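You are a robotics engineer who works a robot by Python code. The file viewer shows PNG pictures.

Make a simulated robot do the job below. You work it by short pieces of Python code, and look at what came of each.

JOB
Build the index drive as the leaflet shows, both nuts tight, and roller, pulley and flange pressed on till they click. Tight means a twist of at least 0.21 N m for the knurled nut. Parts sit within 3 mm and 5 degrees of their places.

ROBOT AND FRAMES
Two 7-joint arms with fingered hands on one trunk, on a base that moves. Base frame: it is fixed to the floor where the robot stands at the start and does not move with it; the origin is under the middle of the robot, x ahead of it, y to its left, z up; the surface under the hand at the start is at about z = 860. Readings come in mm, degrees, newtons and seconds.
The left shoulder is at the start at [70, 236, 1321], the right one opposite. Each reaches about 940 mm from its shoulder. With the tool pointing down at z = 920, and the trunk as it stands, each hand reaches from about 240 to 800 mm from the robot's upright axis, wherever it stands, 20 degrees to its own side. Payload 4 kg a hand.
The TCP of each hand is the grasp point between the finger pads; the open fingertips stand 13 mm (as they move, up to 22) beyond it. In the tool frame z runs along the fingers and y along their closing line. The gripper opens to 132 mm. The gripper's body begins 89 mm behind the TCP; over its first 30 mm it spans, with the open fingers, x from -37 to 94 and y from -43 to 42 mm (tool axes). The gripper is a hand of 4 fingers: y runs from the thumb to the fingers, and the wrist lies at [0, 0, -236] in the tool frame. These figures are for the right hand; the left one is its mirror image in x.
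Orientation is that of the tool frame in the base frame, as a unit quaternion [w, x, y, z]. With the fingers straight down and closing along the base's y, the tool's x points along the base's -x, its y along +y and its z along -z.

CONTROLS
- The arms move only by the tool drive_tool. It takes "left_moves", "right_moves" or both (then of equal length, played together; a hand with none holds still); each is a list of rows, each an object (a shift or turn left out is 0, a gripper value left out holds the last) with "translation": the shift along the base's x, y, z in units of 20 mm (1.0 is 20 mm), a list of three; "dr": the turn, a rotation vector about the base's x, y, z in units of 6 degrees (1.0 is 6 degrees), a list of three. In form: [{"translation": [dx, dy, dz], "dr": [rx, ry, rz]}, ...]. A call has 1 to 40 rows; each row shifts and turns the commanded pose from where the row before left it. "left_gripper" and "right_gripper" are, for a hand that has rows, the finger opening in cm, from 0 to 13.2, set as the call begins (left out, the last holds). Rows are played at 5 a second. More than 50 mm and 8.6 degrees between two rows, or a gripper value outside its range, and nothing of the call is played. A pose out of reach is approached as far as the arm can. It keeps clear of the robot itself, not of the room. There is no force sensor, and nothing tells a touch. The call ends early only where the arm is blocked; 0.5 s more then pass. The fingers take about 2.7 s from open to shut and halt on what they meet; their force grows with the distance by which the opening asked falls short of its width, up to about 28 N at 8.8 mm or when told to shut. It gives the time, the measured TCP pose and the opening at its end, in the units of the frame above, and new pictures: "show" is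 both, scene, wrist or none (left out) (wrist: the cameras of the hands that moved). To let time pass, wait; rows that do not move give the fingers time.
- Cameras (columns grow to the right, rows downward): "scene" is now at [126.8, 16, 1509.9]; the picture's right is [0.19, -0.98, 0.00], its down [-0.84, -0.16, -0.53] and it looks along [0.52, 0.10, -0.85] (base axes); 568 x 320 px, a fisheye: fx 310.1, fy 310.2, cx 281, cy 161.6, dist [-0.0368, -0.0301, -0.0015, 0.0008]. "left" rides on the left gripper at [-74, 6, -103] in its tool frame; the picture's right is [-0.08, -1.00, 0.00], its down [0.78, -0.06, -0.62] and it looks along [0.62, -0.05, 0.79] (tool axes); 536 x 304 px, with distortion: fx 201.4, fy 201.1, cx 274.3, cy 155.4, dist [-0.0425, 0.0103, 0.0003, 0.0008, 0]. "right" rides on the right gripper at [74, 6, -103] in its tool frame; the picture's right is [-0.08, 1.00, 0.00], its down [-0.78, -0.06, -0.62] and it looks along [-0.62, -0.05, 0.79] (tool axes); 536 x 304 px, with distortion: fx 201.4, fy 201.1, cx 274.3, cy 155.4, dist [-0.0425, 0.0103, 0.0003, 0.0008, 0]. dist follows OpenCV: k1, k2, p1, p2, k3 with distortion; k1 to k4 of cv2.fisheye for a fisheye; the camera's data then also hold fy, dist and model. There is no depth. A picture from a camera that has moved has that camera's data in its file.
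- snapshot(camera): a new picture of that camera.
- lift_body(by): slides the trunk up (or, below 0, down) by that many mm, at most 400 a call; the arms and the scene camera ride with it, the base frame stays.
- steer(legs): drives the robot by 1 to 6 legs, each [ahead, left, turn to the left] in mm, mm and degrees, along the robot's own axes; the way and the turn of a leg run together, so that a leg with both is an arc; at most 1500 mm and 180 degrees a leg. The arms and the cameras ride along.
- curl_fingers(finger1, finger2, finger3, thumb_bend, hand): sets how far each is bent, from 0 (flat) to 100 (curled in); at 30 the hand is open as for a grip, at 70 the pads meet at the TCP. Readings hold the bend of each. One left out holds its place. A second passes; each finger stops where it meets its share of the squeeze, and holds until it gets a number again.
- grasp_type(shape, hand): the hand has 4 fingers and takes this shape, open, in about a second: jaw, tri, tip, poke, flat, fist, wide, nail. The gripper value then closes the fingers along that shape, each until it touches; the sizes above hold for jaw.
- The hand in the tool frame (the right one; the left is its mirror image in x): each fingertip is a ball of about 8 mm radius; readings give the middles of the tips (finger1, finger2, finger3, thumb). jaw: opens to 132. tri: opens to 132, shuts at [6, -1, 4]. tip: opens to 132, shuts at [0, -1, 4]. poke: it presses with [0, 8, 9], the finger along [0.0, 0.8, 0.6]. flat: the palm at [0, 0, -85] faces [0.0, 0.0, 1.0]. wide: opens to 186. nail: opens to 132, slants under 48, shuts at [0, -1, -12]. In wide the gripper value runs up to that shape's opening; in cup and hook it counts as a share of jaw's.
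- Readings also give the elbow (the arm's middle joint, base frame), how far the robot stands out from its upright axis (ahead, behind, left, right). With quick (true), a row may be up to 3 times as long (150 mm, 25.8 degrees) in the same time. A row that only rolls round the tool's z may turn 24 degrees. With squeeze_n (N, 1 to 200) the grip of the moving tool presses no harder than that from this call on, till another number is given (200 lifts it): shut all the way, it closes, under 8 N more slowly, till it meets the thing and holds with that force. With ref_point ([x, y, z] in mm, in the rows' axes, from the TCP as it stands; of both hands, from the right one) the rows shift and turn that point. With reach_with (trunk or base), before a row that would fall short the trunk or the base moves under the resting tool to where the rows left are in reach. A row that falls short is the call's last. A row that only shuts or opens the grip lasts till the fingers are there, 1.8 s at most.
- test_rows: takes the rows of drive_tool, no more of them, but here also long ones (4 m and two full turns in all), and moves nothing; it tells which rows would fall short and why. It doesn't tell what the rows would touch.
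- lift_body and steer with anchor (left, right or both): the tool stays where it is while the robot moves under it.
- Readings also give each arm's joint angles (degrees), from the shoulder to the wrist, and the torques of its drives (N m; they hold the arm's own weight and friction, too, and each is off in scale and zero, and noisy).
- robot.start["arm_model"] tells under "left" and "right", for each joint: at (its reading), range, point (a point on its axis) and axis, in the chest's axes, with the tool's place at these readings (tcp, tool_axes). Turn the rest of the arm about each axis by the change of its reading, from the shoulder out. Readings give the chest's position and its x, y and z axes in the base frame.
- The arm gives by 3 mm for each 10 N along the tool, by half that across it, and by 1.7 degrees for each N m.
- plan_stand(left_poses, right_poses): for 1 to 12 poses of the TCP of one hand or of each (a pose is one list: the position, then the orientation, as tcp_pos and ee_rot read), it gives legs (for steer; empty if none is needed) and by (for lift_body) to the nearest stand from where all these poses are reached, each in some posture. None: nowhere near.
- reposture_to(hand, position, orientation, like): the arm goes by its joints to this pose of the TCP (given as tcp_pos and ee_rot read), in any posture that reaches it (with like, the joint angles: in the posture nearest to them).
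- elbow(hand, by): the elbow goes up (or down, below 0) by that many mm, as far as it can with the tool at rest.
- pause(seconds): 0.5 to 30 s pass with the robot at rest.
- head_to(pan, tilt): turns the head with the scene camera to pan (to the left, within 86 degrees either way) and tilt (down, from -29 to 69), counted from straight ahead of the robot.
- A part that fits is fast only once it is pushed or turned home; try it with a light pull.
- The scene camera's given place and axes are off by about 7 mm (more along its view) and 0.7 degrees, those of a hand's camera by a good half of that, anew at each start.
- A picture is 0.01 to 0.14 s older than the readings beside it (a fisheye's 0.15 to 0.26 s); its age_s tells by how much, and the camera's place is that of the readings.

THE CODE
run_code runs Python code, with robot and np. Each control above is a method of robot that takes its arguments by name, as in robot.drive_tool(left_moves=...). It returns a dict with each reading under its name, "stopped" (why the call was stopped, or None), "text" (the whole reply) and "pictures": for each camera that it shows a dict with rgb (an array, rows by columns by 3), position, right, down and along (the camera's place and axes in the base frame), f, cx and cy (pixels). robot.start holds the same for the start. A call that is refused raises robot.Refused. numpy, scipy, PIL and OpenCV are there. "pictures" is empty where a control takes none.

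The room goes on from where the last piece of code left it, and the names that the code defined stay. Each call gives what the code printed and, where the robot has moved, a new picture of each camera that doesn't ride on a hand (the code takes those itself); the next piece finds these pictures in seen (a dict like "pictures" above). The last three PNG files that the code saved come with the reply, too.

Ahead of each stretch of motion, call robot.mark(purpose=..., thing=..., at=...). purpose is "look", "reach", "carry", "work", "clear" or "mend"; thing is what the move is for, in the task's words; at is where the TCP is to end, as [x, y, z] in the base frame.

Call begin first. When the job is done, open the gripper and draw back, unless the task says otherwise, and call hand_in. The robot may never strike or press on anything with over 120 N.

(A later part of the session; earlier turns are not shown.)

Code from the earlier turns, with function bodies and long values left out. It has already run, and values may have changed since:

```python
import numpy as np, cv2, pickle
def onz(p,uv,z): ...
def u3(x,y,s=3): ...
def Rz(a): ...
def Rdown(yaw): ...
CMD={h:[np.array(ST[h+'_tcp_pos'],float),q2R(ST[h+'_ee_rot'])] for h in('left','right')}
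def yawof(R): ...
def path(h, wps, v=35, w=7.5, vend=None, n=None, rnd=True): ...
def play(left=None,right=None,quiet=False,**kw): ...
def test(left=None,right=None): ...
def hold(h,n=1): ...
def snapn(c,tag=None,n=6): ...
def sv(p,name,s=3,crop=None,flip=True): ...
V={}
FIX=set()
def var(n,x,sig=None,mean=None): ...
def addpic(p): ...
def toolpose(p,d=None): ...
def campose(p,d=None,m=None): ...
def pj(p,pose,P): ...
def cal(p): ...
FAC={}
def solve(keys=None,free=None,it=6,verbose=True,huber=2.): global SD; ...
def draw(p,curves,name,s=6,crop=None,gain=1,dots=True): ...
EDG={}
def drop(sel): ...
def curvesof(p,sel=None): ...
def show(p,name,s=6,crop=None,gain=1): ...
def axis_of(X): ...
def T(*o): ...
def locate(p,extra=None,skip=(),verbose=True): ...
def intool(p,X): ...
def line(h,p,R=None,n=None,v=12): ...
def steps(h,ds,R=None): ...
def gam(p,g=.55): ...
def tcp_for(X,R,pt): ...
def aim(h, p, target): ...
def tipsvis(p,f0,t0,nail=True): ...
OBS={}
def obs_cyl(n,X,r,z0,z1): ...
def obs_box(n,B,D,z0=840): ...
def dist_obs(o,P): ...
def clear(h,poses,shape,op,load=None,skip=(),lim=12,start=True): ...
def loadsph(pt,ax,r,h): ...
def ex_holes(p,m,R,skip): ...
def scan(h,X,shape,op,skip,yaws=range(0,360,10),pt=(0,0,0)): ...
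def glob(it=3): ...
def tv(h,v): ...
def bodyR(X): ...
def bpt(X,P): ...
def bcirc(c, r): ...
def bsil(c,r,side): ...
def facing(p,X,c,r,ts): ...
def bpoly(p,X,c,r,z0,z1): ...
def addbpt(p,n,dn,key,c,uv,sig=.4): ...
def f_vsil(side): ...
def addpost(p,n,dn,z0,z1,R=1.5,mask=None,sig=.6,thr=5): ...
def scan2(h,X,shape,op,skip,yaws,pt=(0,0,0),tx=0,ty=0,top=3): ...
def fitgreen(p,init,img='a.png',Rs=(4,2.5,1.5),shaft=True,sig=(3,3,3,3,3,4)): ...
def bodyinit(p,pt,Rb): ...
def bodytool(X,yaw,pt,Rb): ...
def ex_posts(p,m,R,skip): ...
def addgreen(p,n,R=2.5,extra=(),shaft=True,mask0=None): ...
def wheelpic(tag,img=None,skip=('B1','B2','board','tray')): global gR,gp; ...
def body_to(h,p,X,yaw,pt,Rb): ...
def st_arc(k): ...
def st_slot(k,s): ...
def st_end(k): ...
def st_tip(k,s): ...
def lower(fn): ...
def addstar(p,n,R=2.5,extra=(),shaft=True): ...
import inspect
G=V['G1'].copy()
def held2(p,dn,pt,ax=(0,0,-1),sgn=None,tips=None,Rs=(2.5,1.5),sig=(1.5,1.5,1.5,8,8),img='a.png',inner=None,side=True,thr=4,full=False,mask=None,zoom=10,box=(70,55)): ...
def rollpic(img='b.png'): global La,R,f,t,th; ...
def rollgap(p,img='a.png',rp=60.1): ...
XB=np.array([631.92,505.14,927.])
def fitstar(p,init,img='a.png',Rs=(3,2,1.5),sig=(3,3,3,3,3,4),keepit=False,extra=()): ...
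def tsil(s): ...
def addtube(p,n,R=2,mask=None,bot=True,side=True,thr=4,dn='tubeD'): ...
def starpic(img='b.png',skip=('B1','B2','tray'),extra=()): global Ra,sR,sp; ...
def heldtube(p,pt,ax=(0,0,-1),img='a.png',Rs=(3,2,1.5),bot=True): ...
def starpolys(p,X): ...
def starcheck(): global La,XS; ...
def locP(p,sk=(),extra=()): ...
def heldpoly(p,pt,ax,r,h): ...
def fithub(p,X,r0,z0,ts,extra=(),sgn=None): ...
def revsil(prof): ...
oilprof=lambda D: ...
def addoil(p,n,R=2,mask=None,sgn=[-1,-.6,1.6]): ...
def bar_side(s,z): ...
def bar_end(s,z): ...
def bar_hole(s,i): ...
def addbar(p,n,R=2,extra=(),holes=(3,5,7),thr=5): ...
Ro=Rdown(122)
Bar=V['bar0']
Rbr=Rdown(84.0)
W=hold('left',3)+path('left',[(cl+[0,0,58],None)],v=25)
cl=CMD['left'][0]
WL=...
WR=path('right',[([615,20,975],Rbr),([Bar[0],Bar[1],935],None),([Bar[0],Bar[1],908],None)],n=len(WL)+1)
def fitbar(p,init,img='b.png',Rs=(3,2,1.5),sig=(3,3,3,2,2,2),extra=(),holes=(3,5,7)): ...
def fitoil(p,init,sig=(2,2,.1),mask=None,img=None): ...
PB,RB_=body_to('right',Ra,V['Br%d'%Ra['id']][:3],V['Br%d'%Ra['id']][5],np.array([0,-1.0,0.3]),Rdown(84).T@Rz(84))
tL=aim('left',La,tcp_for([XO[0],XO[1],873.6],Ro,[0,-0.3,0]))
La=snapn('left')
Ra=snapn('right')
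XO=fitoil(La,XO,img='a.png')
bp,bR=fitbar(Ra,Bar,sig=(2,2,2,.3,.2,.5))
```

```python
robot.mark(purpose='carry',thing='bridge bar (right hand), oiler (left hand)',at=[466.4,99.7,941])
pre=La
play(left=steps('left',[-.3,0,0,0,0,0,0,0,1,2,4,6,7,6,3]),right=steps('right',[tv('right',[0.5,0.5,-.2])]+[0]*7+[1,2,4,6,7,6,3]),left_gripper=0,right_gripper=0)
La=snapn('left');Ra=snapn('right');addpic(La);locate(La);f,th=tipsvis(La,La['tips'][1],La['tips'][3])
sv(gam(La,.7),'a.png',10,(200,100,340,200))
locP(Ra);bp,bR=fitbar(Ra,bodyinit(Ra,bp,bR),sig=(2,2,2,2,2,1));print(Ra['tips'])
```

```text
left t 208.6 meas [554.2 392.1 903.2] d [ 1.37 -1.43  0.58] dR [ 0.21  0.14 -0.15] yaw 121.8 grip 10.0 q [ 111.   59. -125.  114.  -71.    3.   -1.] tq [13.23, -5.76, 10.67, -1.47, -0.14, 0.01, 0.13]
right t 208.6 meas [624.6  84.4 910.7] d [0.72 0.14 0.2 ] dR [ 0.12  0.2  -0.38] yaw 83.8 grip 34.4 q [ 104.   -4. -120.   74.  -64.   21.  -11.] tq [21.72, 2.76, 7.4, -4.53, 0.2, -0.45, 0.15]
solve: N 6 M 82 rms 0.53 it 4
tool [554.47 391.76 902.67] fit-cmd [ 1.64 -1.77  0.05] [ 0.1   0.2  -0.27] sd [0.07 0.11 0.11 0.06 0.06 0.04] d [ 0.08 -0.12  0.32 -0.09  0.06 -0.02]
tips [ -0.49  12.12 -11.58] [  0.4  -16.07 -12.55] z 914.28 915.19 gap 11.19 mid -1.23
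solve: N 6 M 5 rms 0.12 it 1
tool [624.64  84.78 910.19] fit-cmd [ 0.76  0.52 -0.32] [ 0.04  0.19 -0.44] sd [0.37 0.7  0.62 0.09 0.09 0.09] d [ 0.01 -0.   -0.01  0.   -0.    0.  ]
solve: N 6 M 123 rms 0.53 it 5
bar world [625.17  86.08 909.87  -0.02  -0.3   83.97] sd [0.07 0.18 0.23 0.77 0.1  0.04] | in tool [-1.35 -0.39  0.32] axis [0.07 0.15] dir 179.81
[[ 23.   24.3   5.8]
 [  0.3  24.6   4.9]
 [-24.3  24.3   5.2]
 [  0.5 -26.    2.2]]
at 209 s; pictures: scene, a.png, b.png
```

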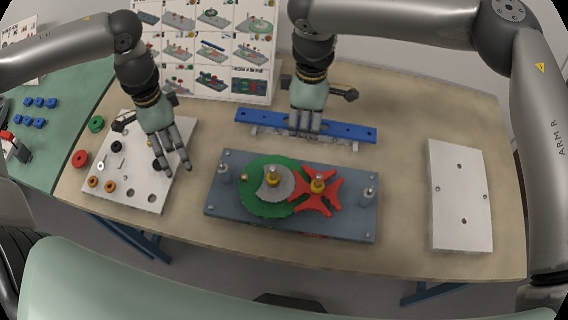

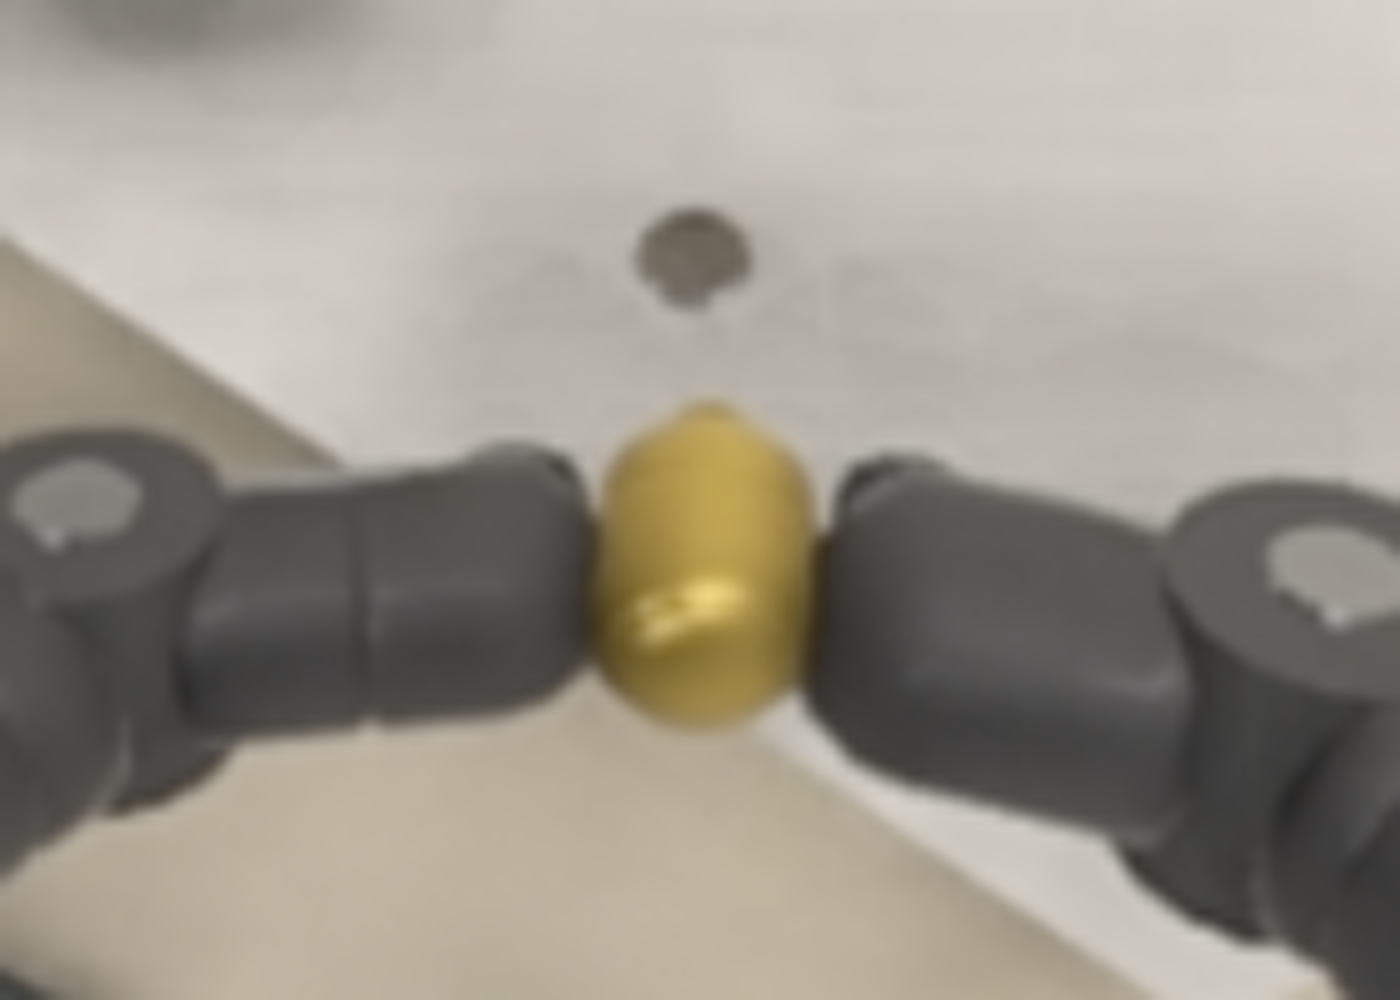

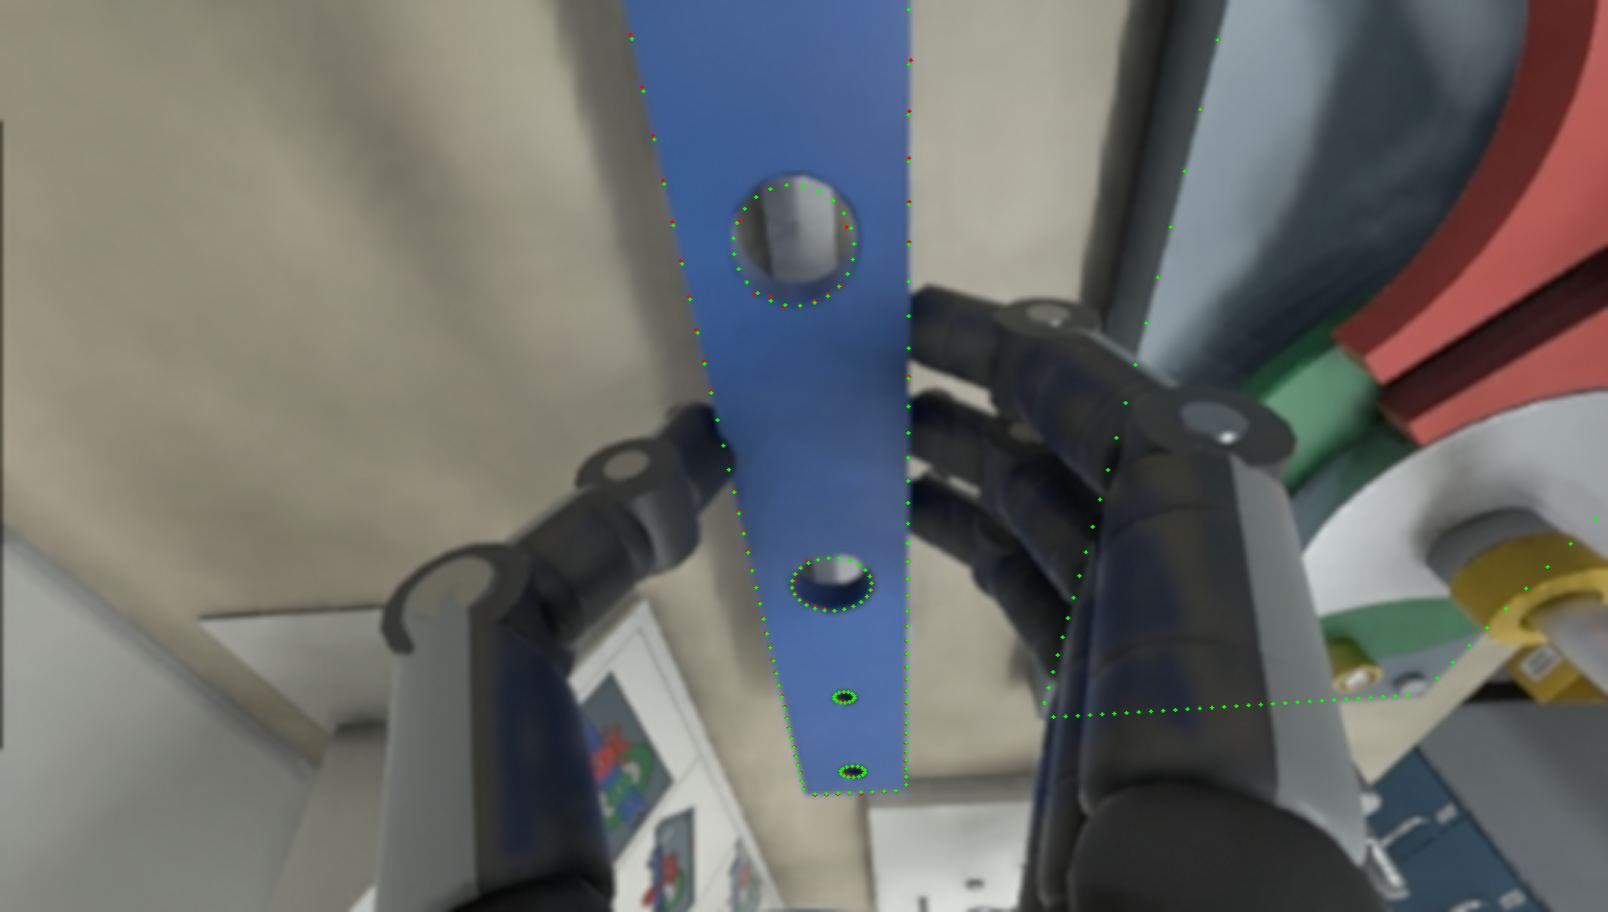

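```python
src=inspect.getsource(addbar).replace("thr=thr-1,sgn=1,sig=.5","thr=thr-2,sgn=[-.8,0,1.2] if i==7 else None,sig=.5");exec(src)
bp,bR=fitbar(Ra,bodyinit(Ra,np.array([0.1,-0.35,0]),bR),'c.png',sig=(2,2,2,1,1,1))
OBS.pop('bar');OBS.pop('oil1')
PC=(V['sL'][:2]+V['sR'][:2])/2;PY=np.degrees(np.arctan2(*(V['sL'][:2]-V['sR'][:2])[::-1]));print(PC,PY,np.linalg.norm(V['sL'][:2]-V['sR'][:2]))
Pb,Rb2=bodytool([PC[0],PC[1],982],PY,bp,bR)
Rb2=Rz(0.15)@Rb2
cr=CMD['right'][0];cl=CMD['left'][0]
WR=path('right',[(cr+[-12,1,50],None),(cr+[-60,6,78],Rb2),(Pb+[25,-3,8],None),(Pb,None)],v=28)
WL=path('left',[(cl+[-5,-5,40],None),([500,325,985],Rdown(92))],n=len(WR))
ldB=np.array([[x,y,5,5.5] for x in np.linspace(-160,160,33) for y in(-14,0,14)])
clear('right',WR,'jaw',36,load=ldB);clear('left',WL,'nail',12)
if test(WL,WR):
    play(left=WL,right=WR)
    La=snapn('left');Ra=snapn('right');sv(gam(La,.7),'a.png',3);sv(gam(Ra,.7),'b.png',3)
```

```text
solve: N 6 M 138 rms 0.58 it 6
bar world [625.    85.22 910.23  -0.13  -0.31  83.95] sd [0.06 0.13 0.2  0.6  0.09 0.03] | in tool [-0.48 -0.32 -0.04] axis [0.08 0.26] dir 179.82
[466.42  99.62] 84.06398944047625 289.7803916453788
clearance {'gshaft': (np.float64(5.4), 9, [-50.0, 0.0, 5.0]), 'rshaft': (np.float64(6.0), 9, [40.0, 0.0, 5.0])}
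clearance all > 12
every row is in reach
left t 210.8 meas [501.5 322.7 986.9] d [ 1.5 -2.3  1.9] dR [-0.09  0.24 -0.06] yaw 91.9 grip 10.0 q [ 123.   54. -123.  129.  -74.   11.  -11.] tq [12.28, -6.45, 10.16, -3.09, -0.22, 0.06, 0.13]
right t 210.8 meas [468.  100.7 982. ] d [1.95 1.53 0.04] dR [-0.25  0.08 -0.2 ] yaw 83.8 grip 34.4 q [ 112.    4. -106.  110.  -69.   16.   16.] tq [17.23, 3.64, 8.33, -3.97, 0.12, -0.26, 0.02]
at 211 s; pictures: scene, c.png, a.png, b.png
```

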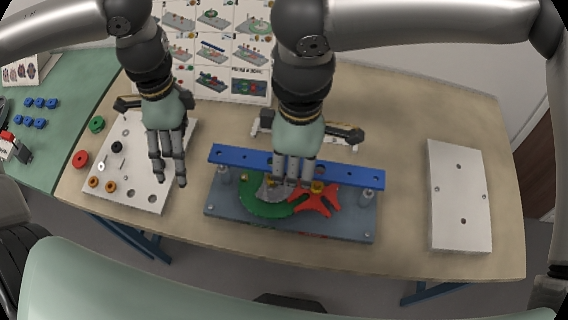

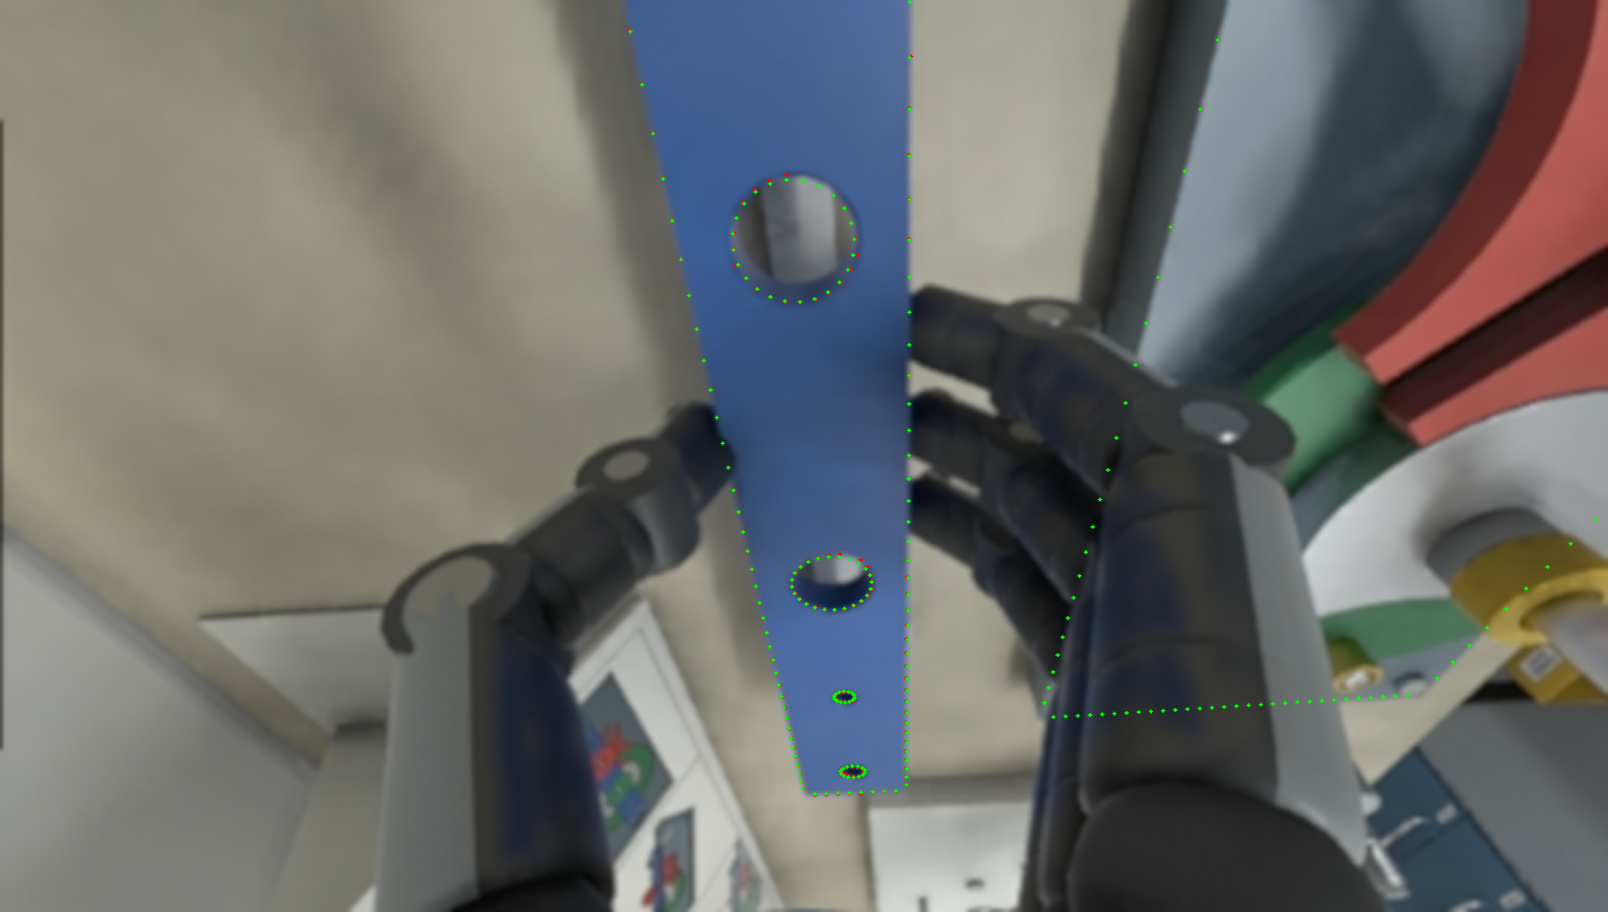

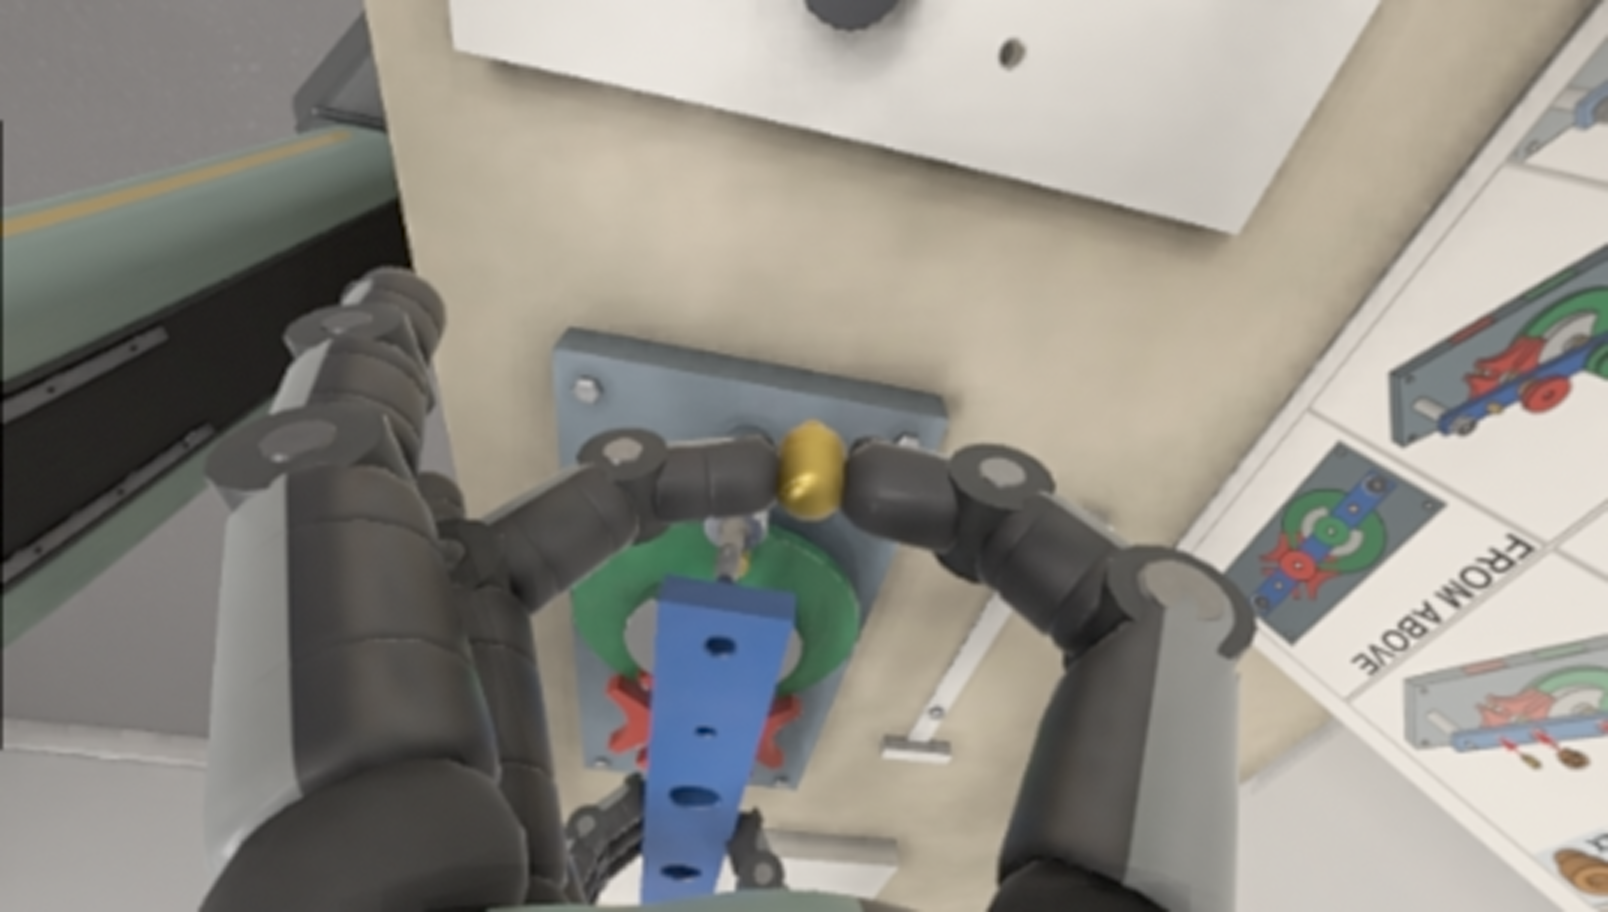

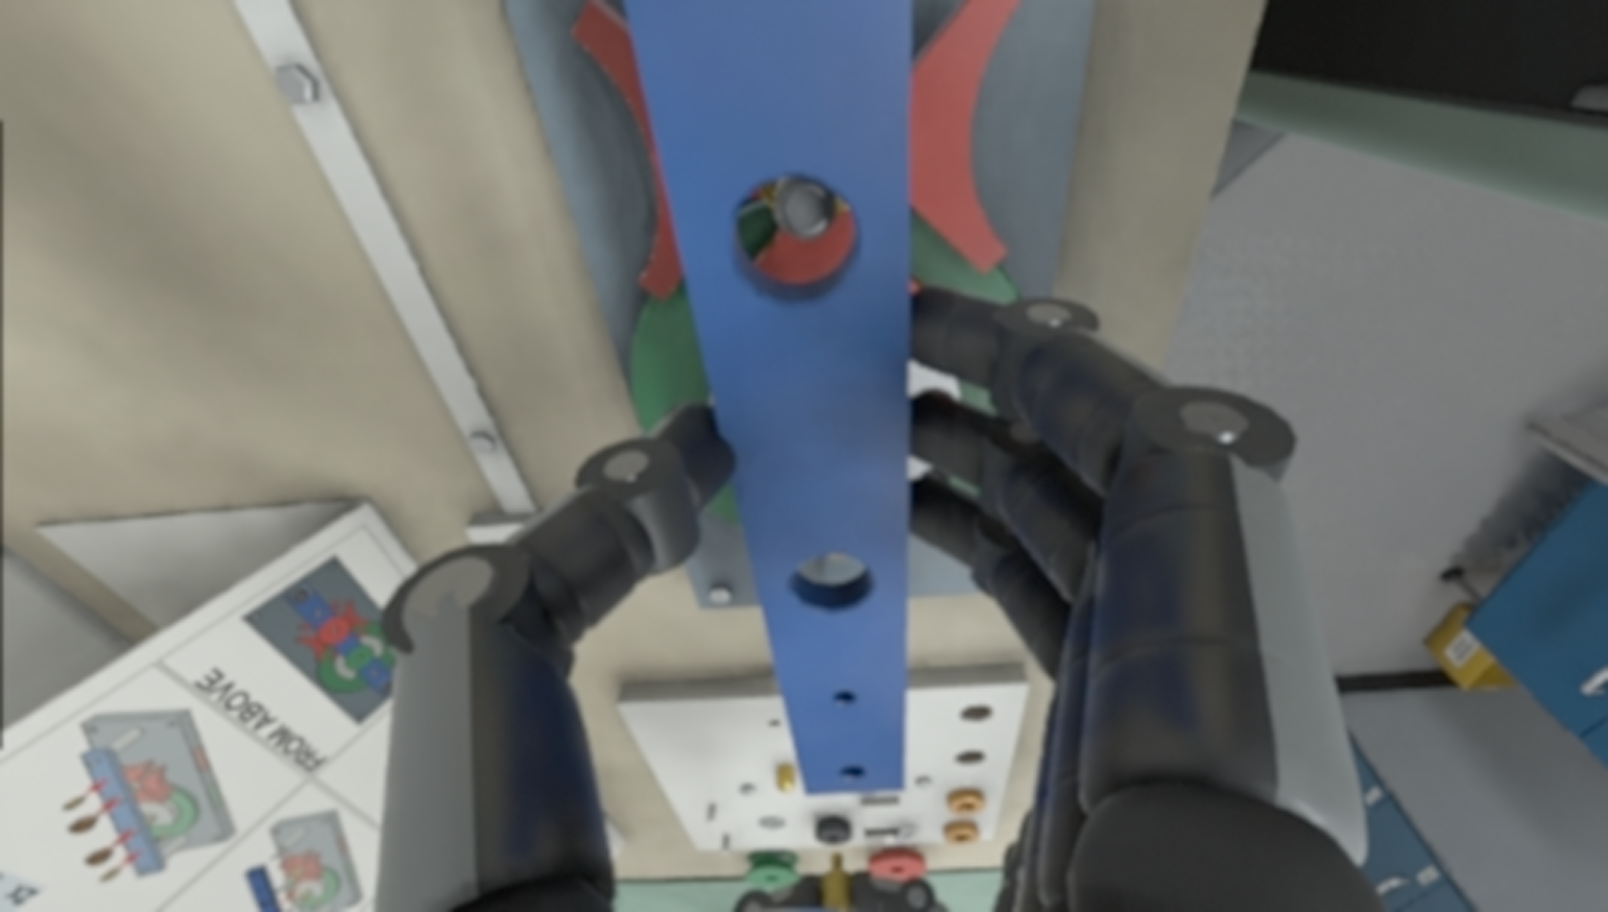

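```python
def barpoly(p,X,g=1.5):
    D=V['barD'];po=campose(p);P=bpt(X,np.array([[x,s*(D[1]+g),z] for x in np.linspace(-D[0]-g,D[0]+g,40) for s in(1,-1) for z in(g,-D[2]-g)]));c=(P-po[0])@po[1];P=P[c[:,2]>.45*np.linalg.norm(c,axis=1)]
    return pj(p,po,P)
def barcheck(img=True):
    global bp,bR,XB
    addpic(Ra);addpic(La);X=bodyinit(Ra,bp,bR)
    locP(Ra,extra=[barpoly(Ra,X)])
    exL=[barpoly(La,X),bpoly(La,G,[0,0],74,-6,0),heldpoly(La,(0,-1,-17),(0,0,-1),8,26)];locate(La,skip=('board',),extra=exL)
    n='Bj';var(n,bodyinit(Ra,bp,bR),[3,3,3,1,1,1]);var('Sj',[461.9,57.2,910.4,0,0,83.9],[.5,.5,.3,.3,.3,.5])
    for R_ in(2,1.5):
        addbar(Ra,n,R_);addbar(La,n,R_);addstar(Ra,'Sj',R_,extra=[barpoly(Ra,V[n])],shaft=False)
        solve([k for k in FAC if k[1] in(Ra['id'],La['id'])],free={n,'Sj',addpic(Ra),addpic(La)},verbose=R_<2)
    XB=V[n].copy();t,Rt=toolpose(Ra);bp=Rt.T@(XB[:3]-t);bR=Rt.T@bodyR(XB)
    print('bar',XB,'sd',SD[n],'in tool',bp,'star',V['Sj'],'fit-cmd',t-Ra['cmd'][0])
    for s,nm in((1,'sL'),(-1,'sR')): print(nm,'hole bottom - stud top',bpt(XB,[s*145,0,-10])[0]-V[nm])
    if img: show(gam(Ra,.8),'b.png',3);show(gam(La,.8),'a.png',6,(170,90,330,304))
    drop(lambda k:':Bj:' in k[1] or ':Sj:' in k[1])
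barcheck()
print('shaft top by ray',onz(cal(Ra),u3(804,209),965.1))
```

```text
solve: N 6 M 16 rms 0.40 it 4
tool [467.66 100.15 981.84] fit-cmd [ 1.61  0.98 -0.13] [-0.26  0.07 -0.22] sd [0.28 0.53 0.37 0.08 0.08 0.08] d [-0.06  0.03 -0.42  0.01 -0.01  0.01]
solve: N 6 M 95 rms 0.30 it 4
tool [501.9  323.42 985.84] fit-cmd [ 1.9  -1.58  0.84] [-0.07  0.19 -0.13] sd [0.29 0.12 0.24 0.05 0.08 0.04] d [ 0.11  0.13 -0.26 -0.04 -0.02 -0.03]
solve: N 24 M 438 rms 0.52 it 6
bar [468.04 100.14 982.05  -0.41   0.4   83.92] sd [0.19 0.24 0.2  0.45 0.08 0.05] in tool [-0.11 -0.28 -0.31] star [461.5   57.08 910.41   0.01  -0.01  84.14] fit-cmd [ 1.69  0.89 -0.22]
sL hole bottom - stud top [ 2.07  0.52 16.56]
sR hole bottom - stud top [ 1.31  0.38 18.28]
shaft top by ray [461.96  57.24 965.1 ]
at 211 s; pictures: b.png, a.png
```

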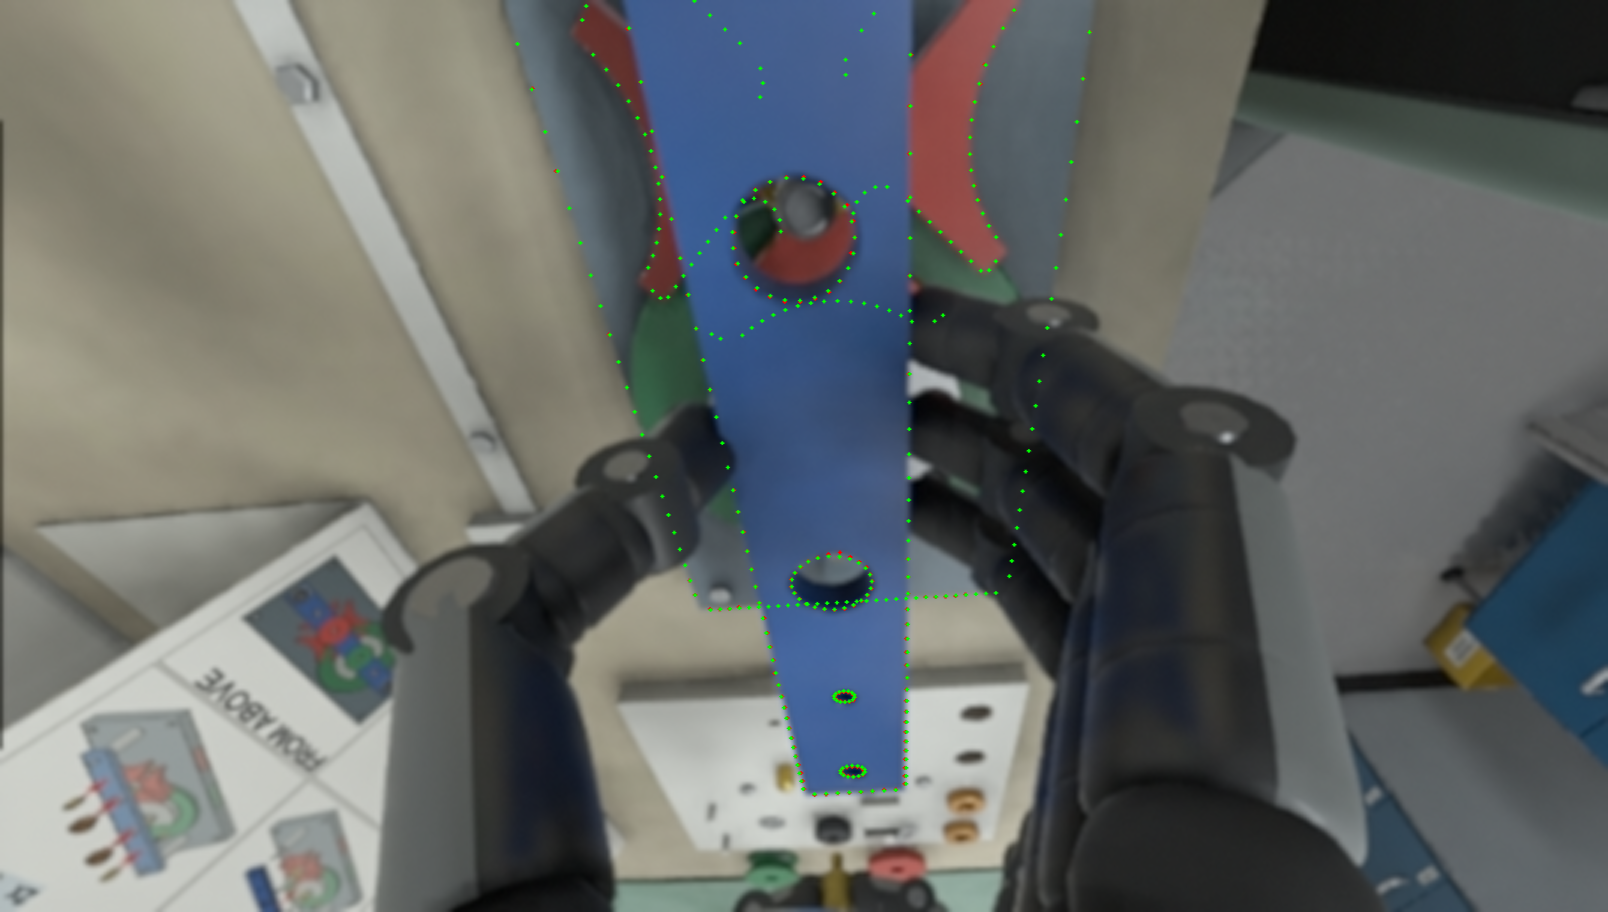

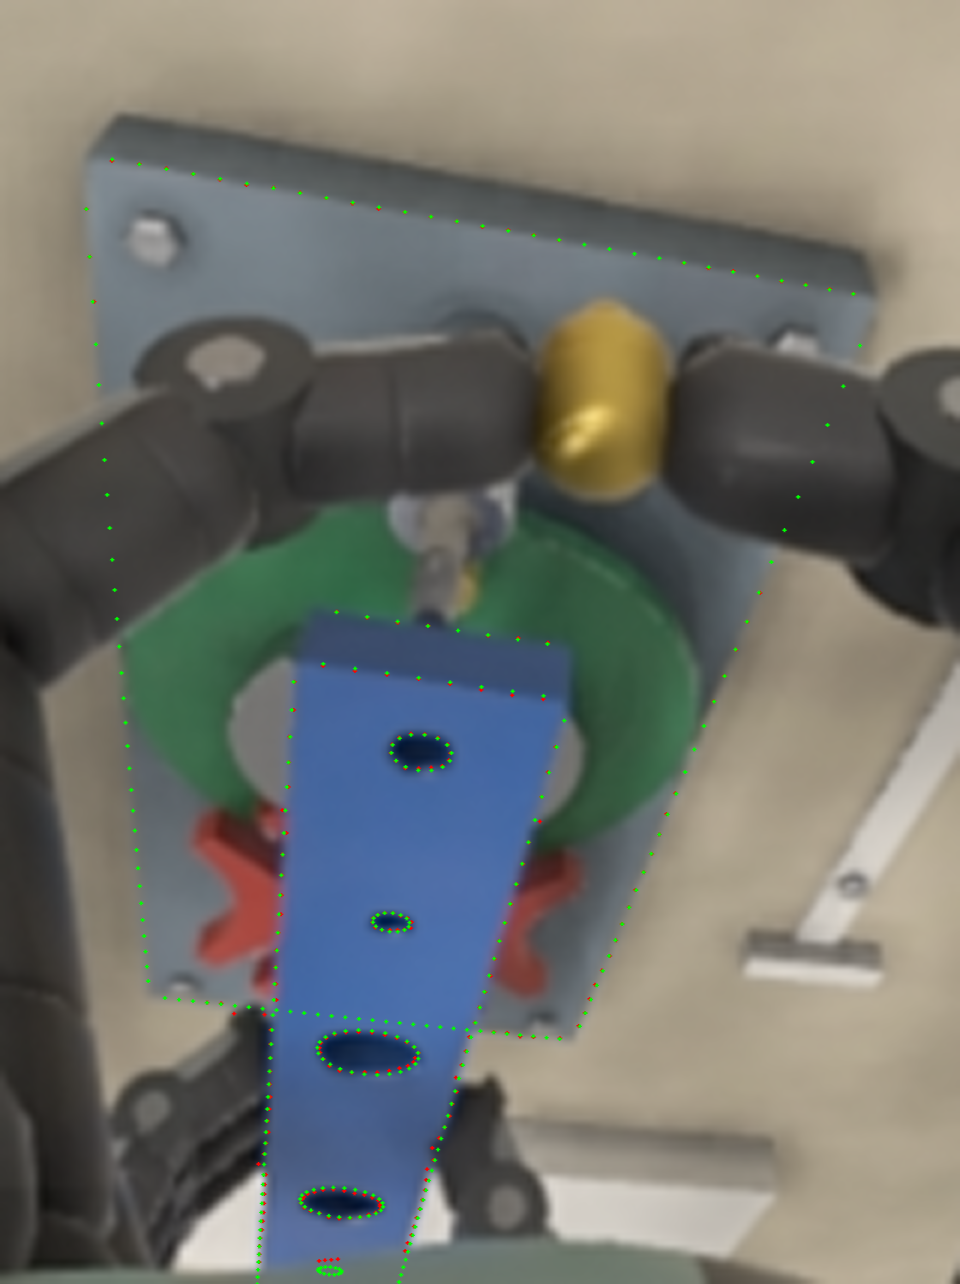

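```python
def barto(z):
    P,Rn=body_to('right',Ra,[PC[0],PC[1],z],PY,bp,bR);return P,Rn
P,Rn=barto(966.8)
play(right=path('right',[([P[0],P[1],CMD['right'][0][2]-4],Rn),(P,Rn)],n=5))
La=snapn('left');Ra=snapn('right');barcheck()
```

```text
right t 212.4 meas [464.1  98.5 967. ] d [-0.33 -0.15  0.28] dR [-0.24 -0.11 -0.35] yaw 83.8 grip 34.4 q [ 110.    4. -107.  111.  -68.   14.   16.] tq [17.43, 2.62, 8.18, -3.31, 0.12, -0.41, 0.09]
solve: N 6 M 21 rms 0.43 it 4
tool [463.93  98.06 966.38] fit-cmd [-0.5  -0.59 -0.34] [-0.24 -0.15 -0.34] sd [0.34 0.57 0.47 0.08 0.08 0.07] d [-0.01 -0.39 -0.51 -0.05  0.    0.02]
solve: N 6 M 91 rms 0.30 it 4
tool [501.39 323.24 985.6 ] fit-cmd [ 1.39 -1.76  0.6 ] [-0.1   0.18 -0.07] sd [0.3  0.12 0.25 0.05 0.08 0.04] d [ 0.58  1.14 -0.09 -0.02 -0.01  0.02]
solve: N 24 M 487 rms 0.51 it 5
bar [464.44  98.21 966.27  -0.61   0.01  83.91] sd [0.18 0.21 0.19 0.46 0.08 0.05] in tool [ 0.01 -0.21 -0.55] star [461.78  57.4  910.75  -0.07   0.13  84.38] fit-cmd [-0.21 -0.41 -1.  ]
sL hole bottom - stud top [-1.48 -1.34  1.83]
sR hole bottom - stud top [-2.26 -1.48  1.45]
at 212 s; pictures: scene, b.png, a.png
```

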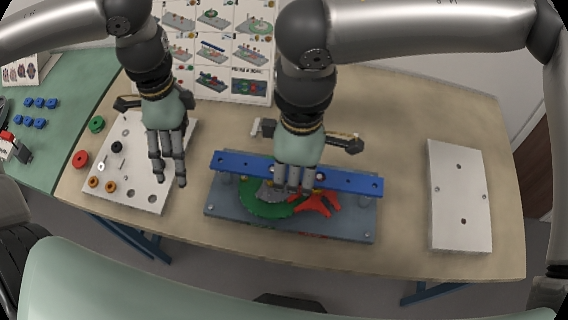

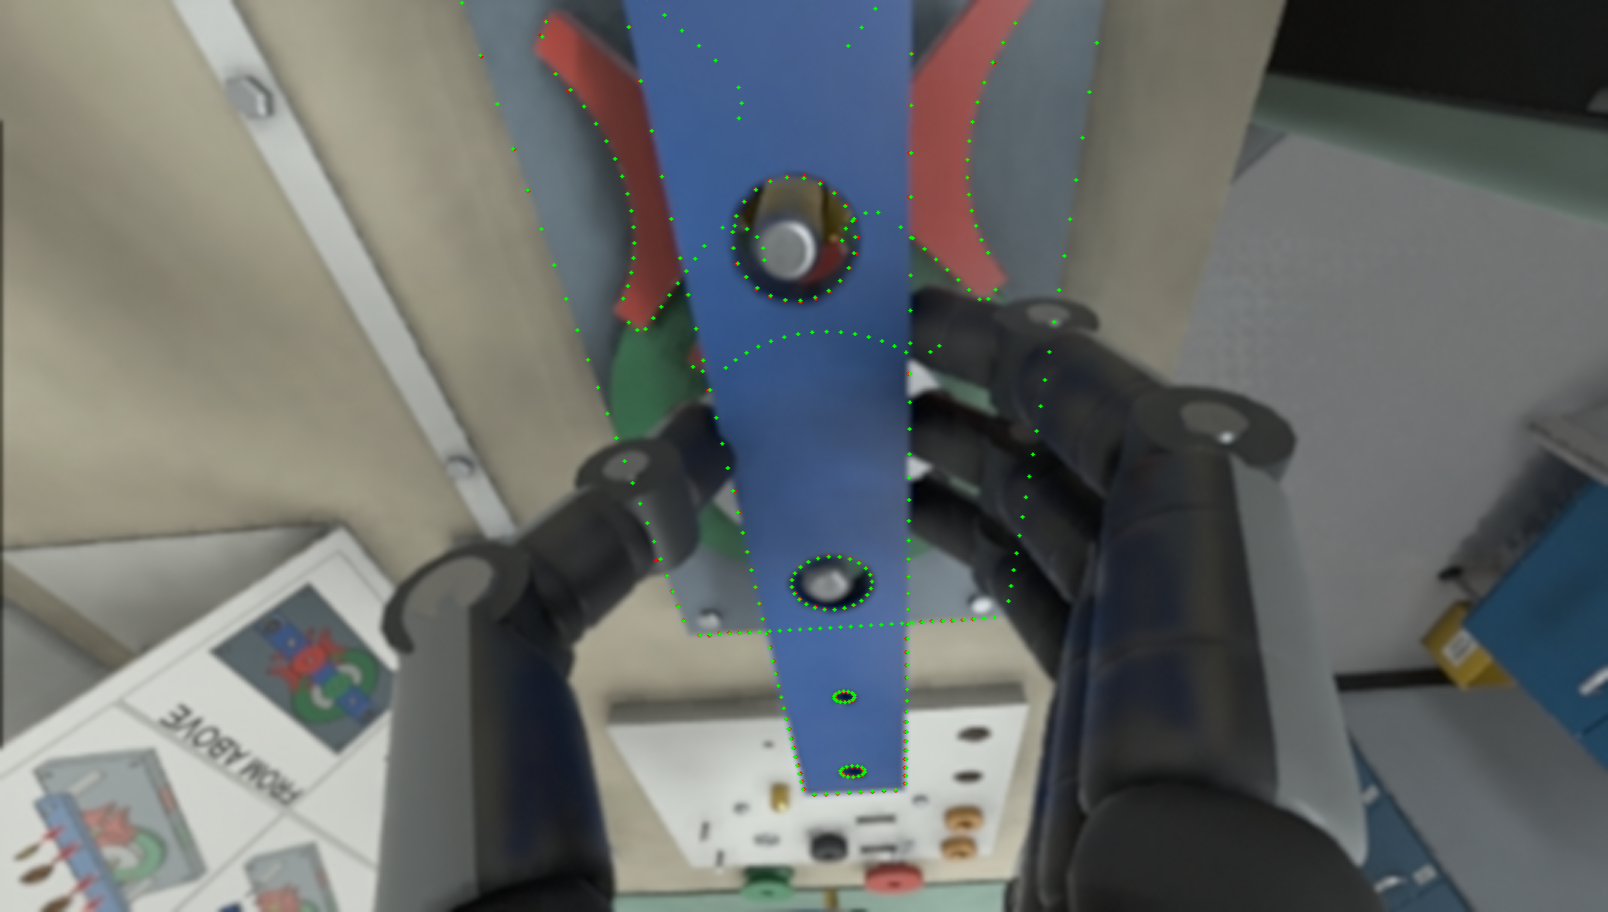

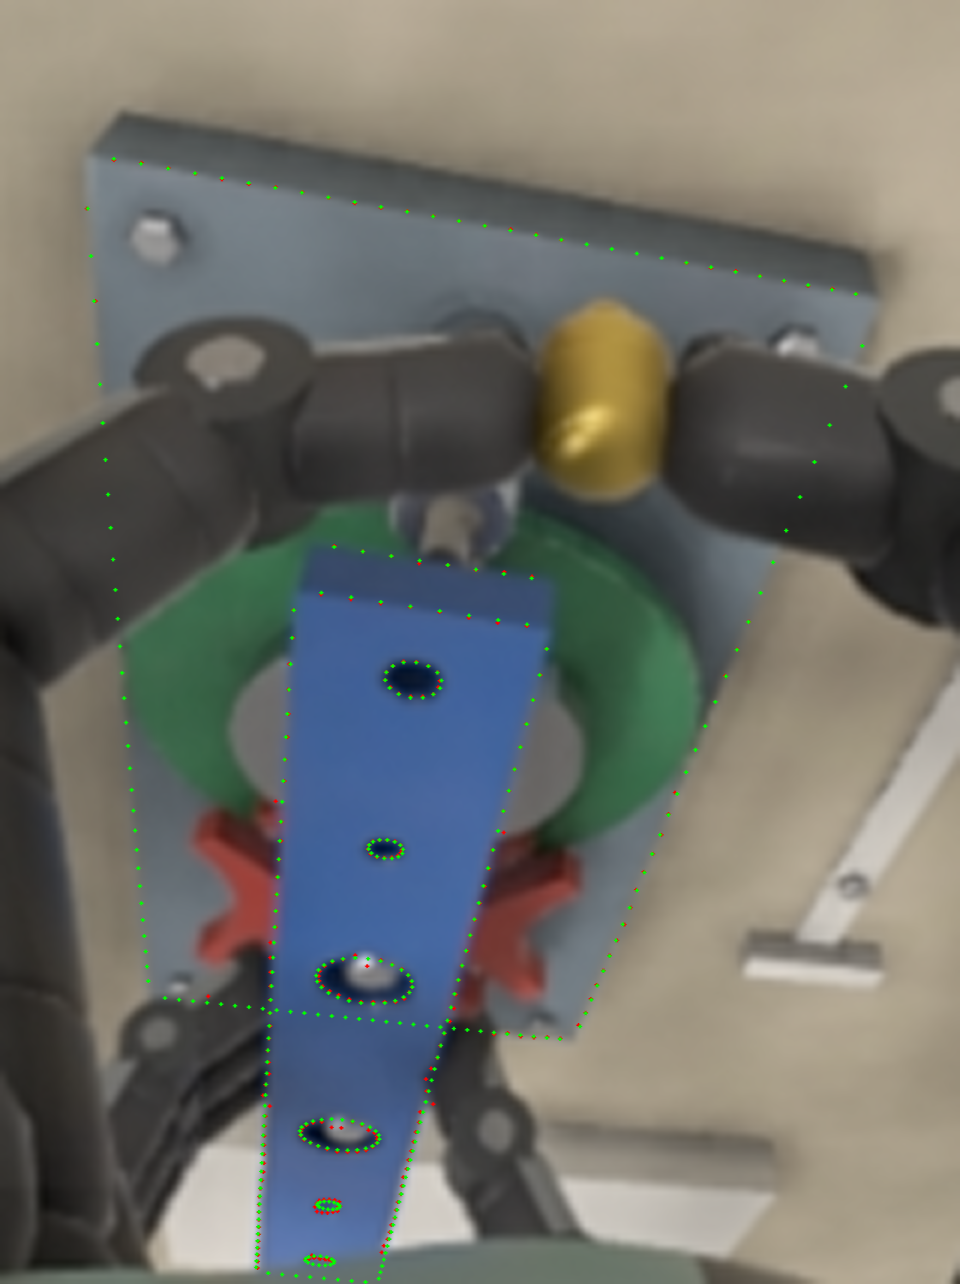

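```python
c=CMD['right'];Rn=Rz(0.12)@c[1]
play(right=line('right',c[0]+[1.4,1.05,0],Rn,n=2))
La=snapn('left');Ra=snapn('right');barcheck(False)
```

```text
right t 213.1 meas [466.7  99.3 966.4] d [ 0.87 -0.4  -0.32] dR [-0.07 -0.12  0.02] yaw 84.3 grip 34.4 q [ 110.    4. -107.  110.  -68.   14.   15.] tq [17.24, 3.49, 7.99, -3.38, 0.34, -0.26, 0.04]
solve: N 6 M 18 rms 0.49 it 4
tool [466.73  98.45 966.6 ] fit-cmd [ 0.9  -1.25 -0.12] [-0.17 -0.1   0.03] sd [0.37 0.57 0.48 0.08 0.08 0.08] d [ 0.22 -0.14 -0.05 -0.02 -0.02  0.02]
solve: N 6 M 92 rms 0.33 it 4
tool [501.42 323.31 985.63] fit-cmd [ 1.42 -1.69  0.63] [-0.08  0.18 -0.06] sd [0.29 0.12 0.24 0.05 0.08 0.04] d [ 0.51  1.11 -0.06  0.   -0.02  0.03]
solve: N 24 M 472 rms 0.51 it 5
bar [466.98  98.69 966.92  -0.3    0.01  84.45] sd [0.19 0.23 0.21 0.47 0.08 0.05] in tool [-0.08 -0.24 -0.42] star [461.78  57.17 910.4    0.    -0.    83.97] fit-cmd [ 0.9  -1.07 -0.22]
sL hole bottom - stud top [-0.34 -0.72  2.39]
sR hole bottom - stud top [ 1.56 -1.13  2.19]
at 213 s; pictures: scene
```

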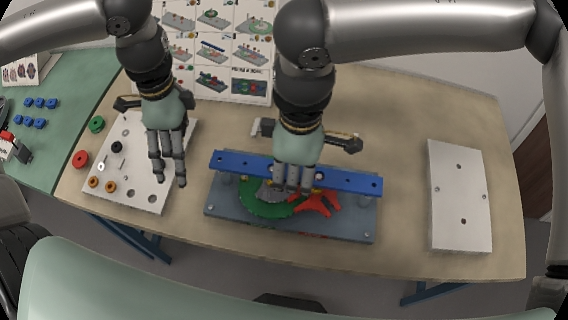

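```python
c=CMD['right'];Rn=Rz(-0.15)@c[1]
play(right=line('right',c[0]+[-0.25,0.7,-1.0],Rn,n=2))
La=snapn('left');Ra=snapn('right');barcheck(False)
```

```text
right t 213.8 meas [466.9 100.3 964.9] d [ 1.32 -0.1  -0.82] dR [-0.07 -0.12  0.17] yaw 84.3 grip 34.3 q [ 110.    4. -107.  110.  -68.   14.   15.] tq [16.51, 2.54, 8.45, -3.64, 0.29, -0.39, 0.12]
solve: N 6 M 17 rms 0.32 it 2
tool [466.52 100.25 965.1 ] fit-cmd [ 0.94 -0.15 -0.61] [-0.2  -0.12  0.18] sd [0.36 0.57 0.48 0.08 0.08 0.08] d [ 0.08 -0.23 -0.24 -0.03 -0.02  0.02]
solve: N 6 M 90 rms 0.31 it 4
tool [501.46 323.27 985.63] fit-cmd [ 1.46 -1.73  0.63] [-0.1   0.19 -0.07] sd [0.29 0.13 0.24 0.06 0.08 0.04] d [ 0.55  1.17 -0.06 -0.02 -0.01  0.02]
solve: N 24 M 472 rms 0.50 it 4
bar [466.87 100.12 965.81  -0.4    0.44  84.59] sd [0.19 0.22 0.21 0.48 0.08 0.05] in tool [-0.06 -0.32 -0.64] star [461.69  57.1  910.4    0.    -0.    84.08] fit-cmd [ 0.96 -0.31 -0.55]
sL hole bottom - stud top [-0.8   0.67  0.22]
sR hole bottom - stud top [1.84 0.19 2.15]
at 214 s; pictures: scene
```

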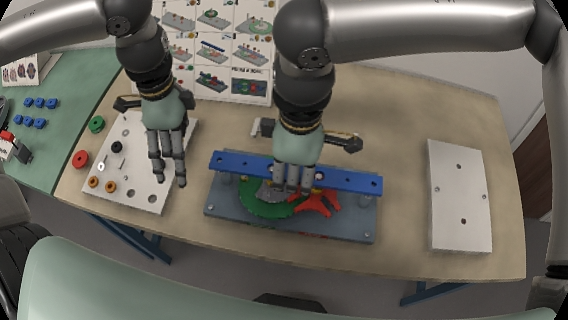

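```python
c=CMD['right'];Rn=Rz(-0.42)@c[1]
play(right=line('right',c[0]+[-0.35,-0.2,0],Rn,n=2))
La=snapn('left');Ra=snapn('right');barcheck(True)
```

```text
right t 214.3 meas [466.7 100.1 964.4] d [ 1.47 -0.1  -1.32] dR [ 0.17 -0.05  0.1 ] yaw 83.8 grip 34.6 q [ 110.    4. -107.  110.  -68.   14.   16.] tq [17.18, 3.48, 8.6, -3.15, 0.27, -0.32, 0.12]
solve: N 6 M 17 rms 0.31 it 3
tool [466.04  99.62 965.03] fit-cmd [ 0.81 -0.58 -0.69] [ 0.21 -0.01  0.1 ] sd [0.36 0.57 0.48 0.08 0.08 0.08] d [-0.13 -0.1  -0.21 -0.01  0.    0.01]
solve: N 6 M 92 rms 0.29 it 4
tool [501.42 323.1  985.72] fit-cmd [ 1.42 -1.9   0.72] [-0.11  0.18 -0.08] sd [0.29 0.13 0.24 0.05 0.08 0.04] d [ 0.51  1.2  -0.01 -0.03 -0.01  0.01]
solve: N 24 M 479 rms 0.50 it 5
bar [466.58  99.96 965.4   -0.21   0.07  84.06] sd [0.18 0.23 0.21 0.48 0.08 0.05] in tool [-0.06 -0.34 -0.64] star [461.67  57.14 910.4    0.01  -0.    84.03] fit-cmd [ 1.   -0.26 -0.96]
sL hole bottom - stud top [0.21 0.44 0.69]
sR hole bottom - stud top [0.18 0.22 0.86]
at 214 s; pictures: scene, b.png, a.png
```

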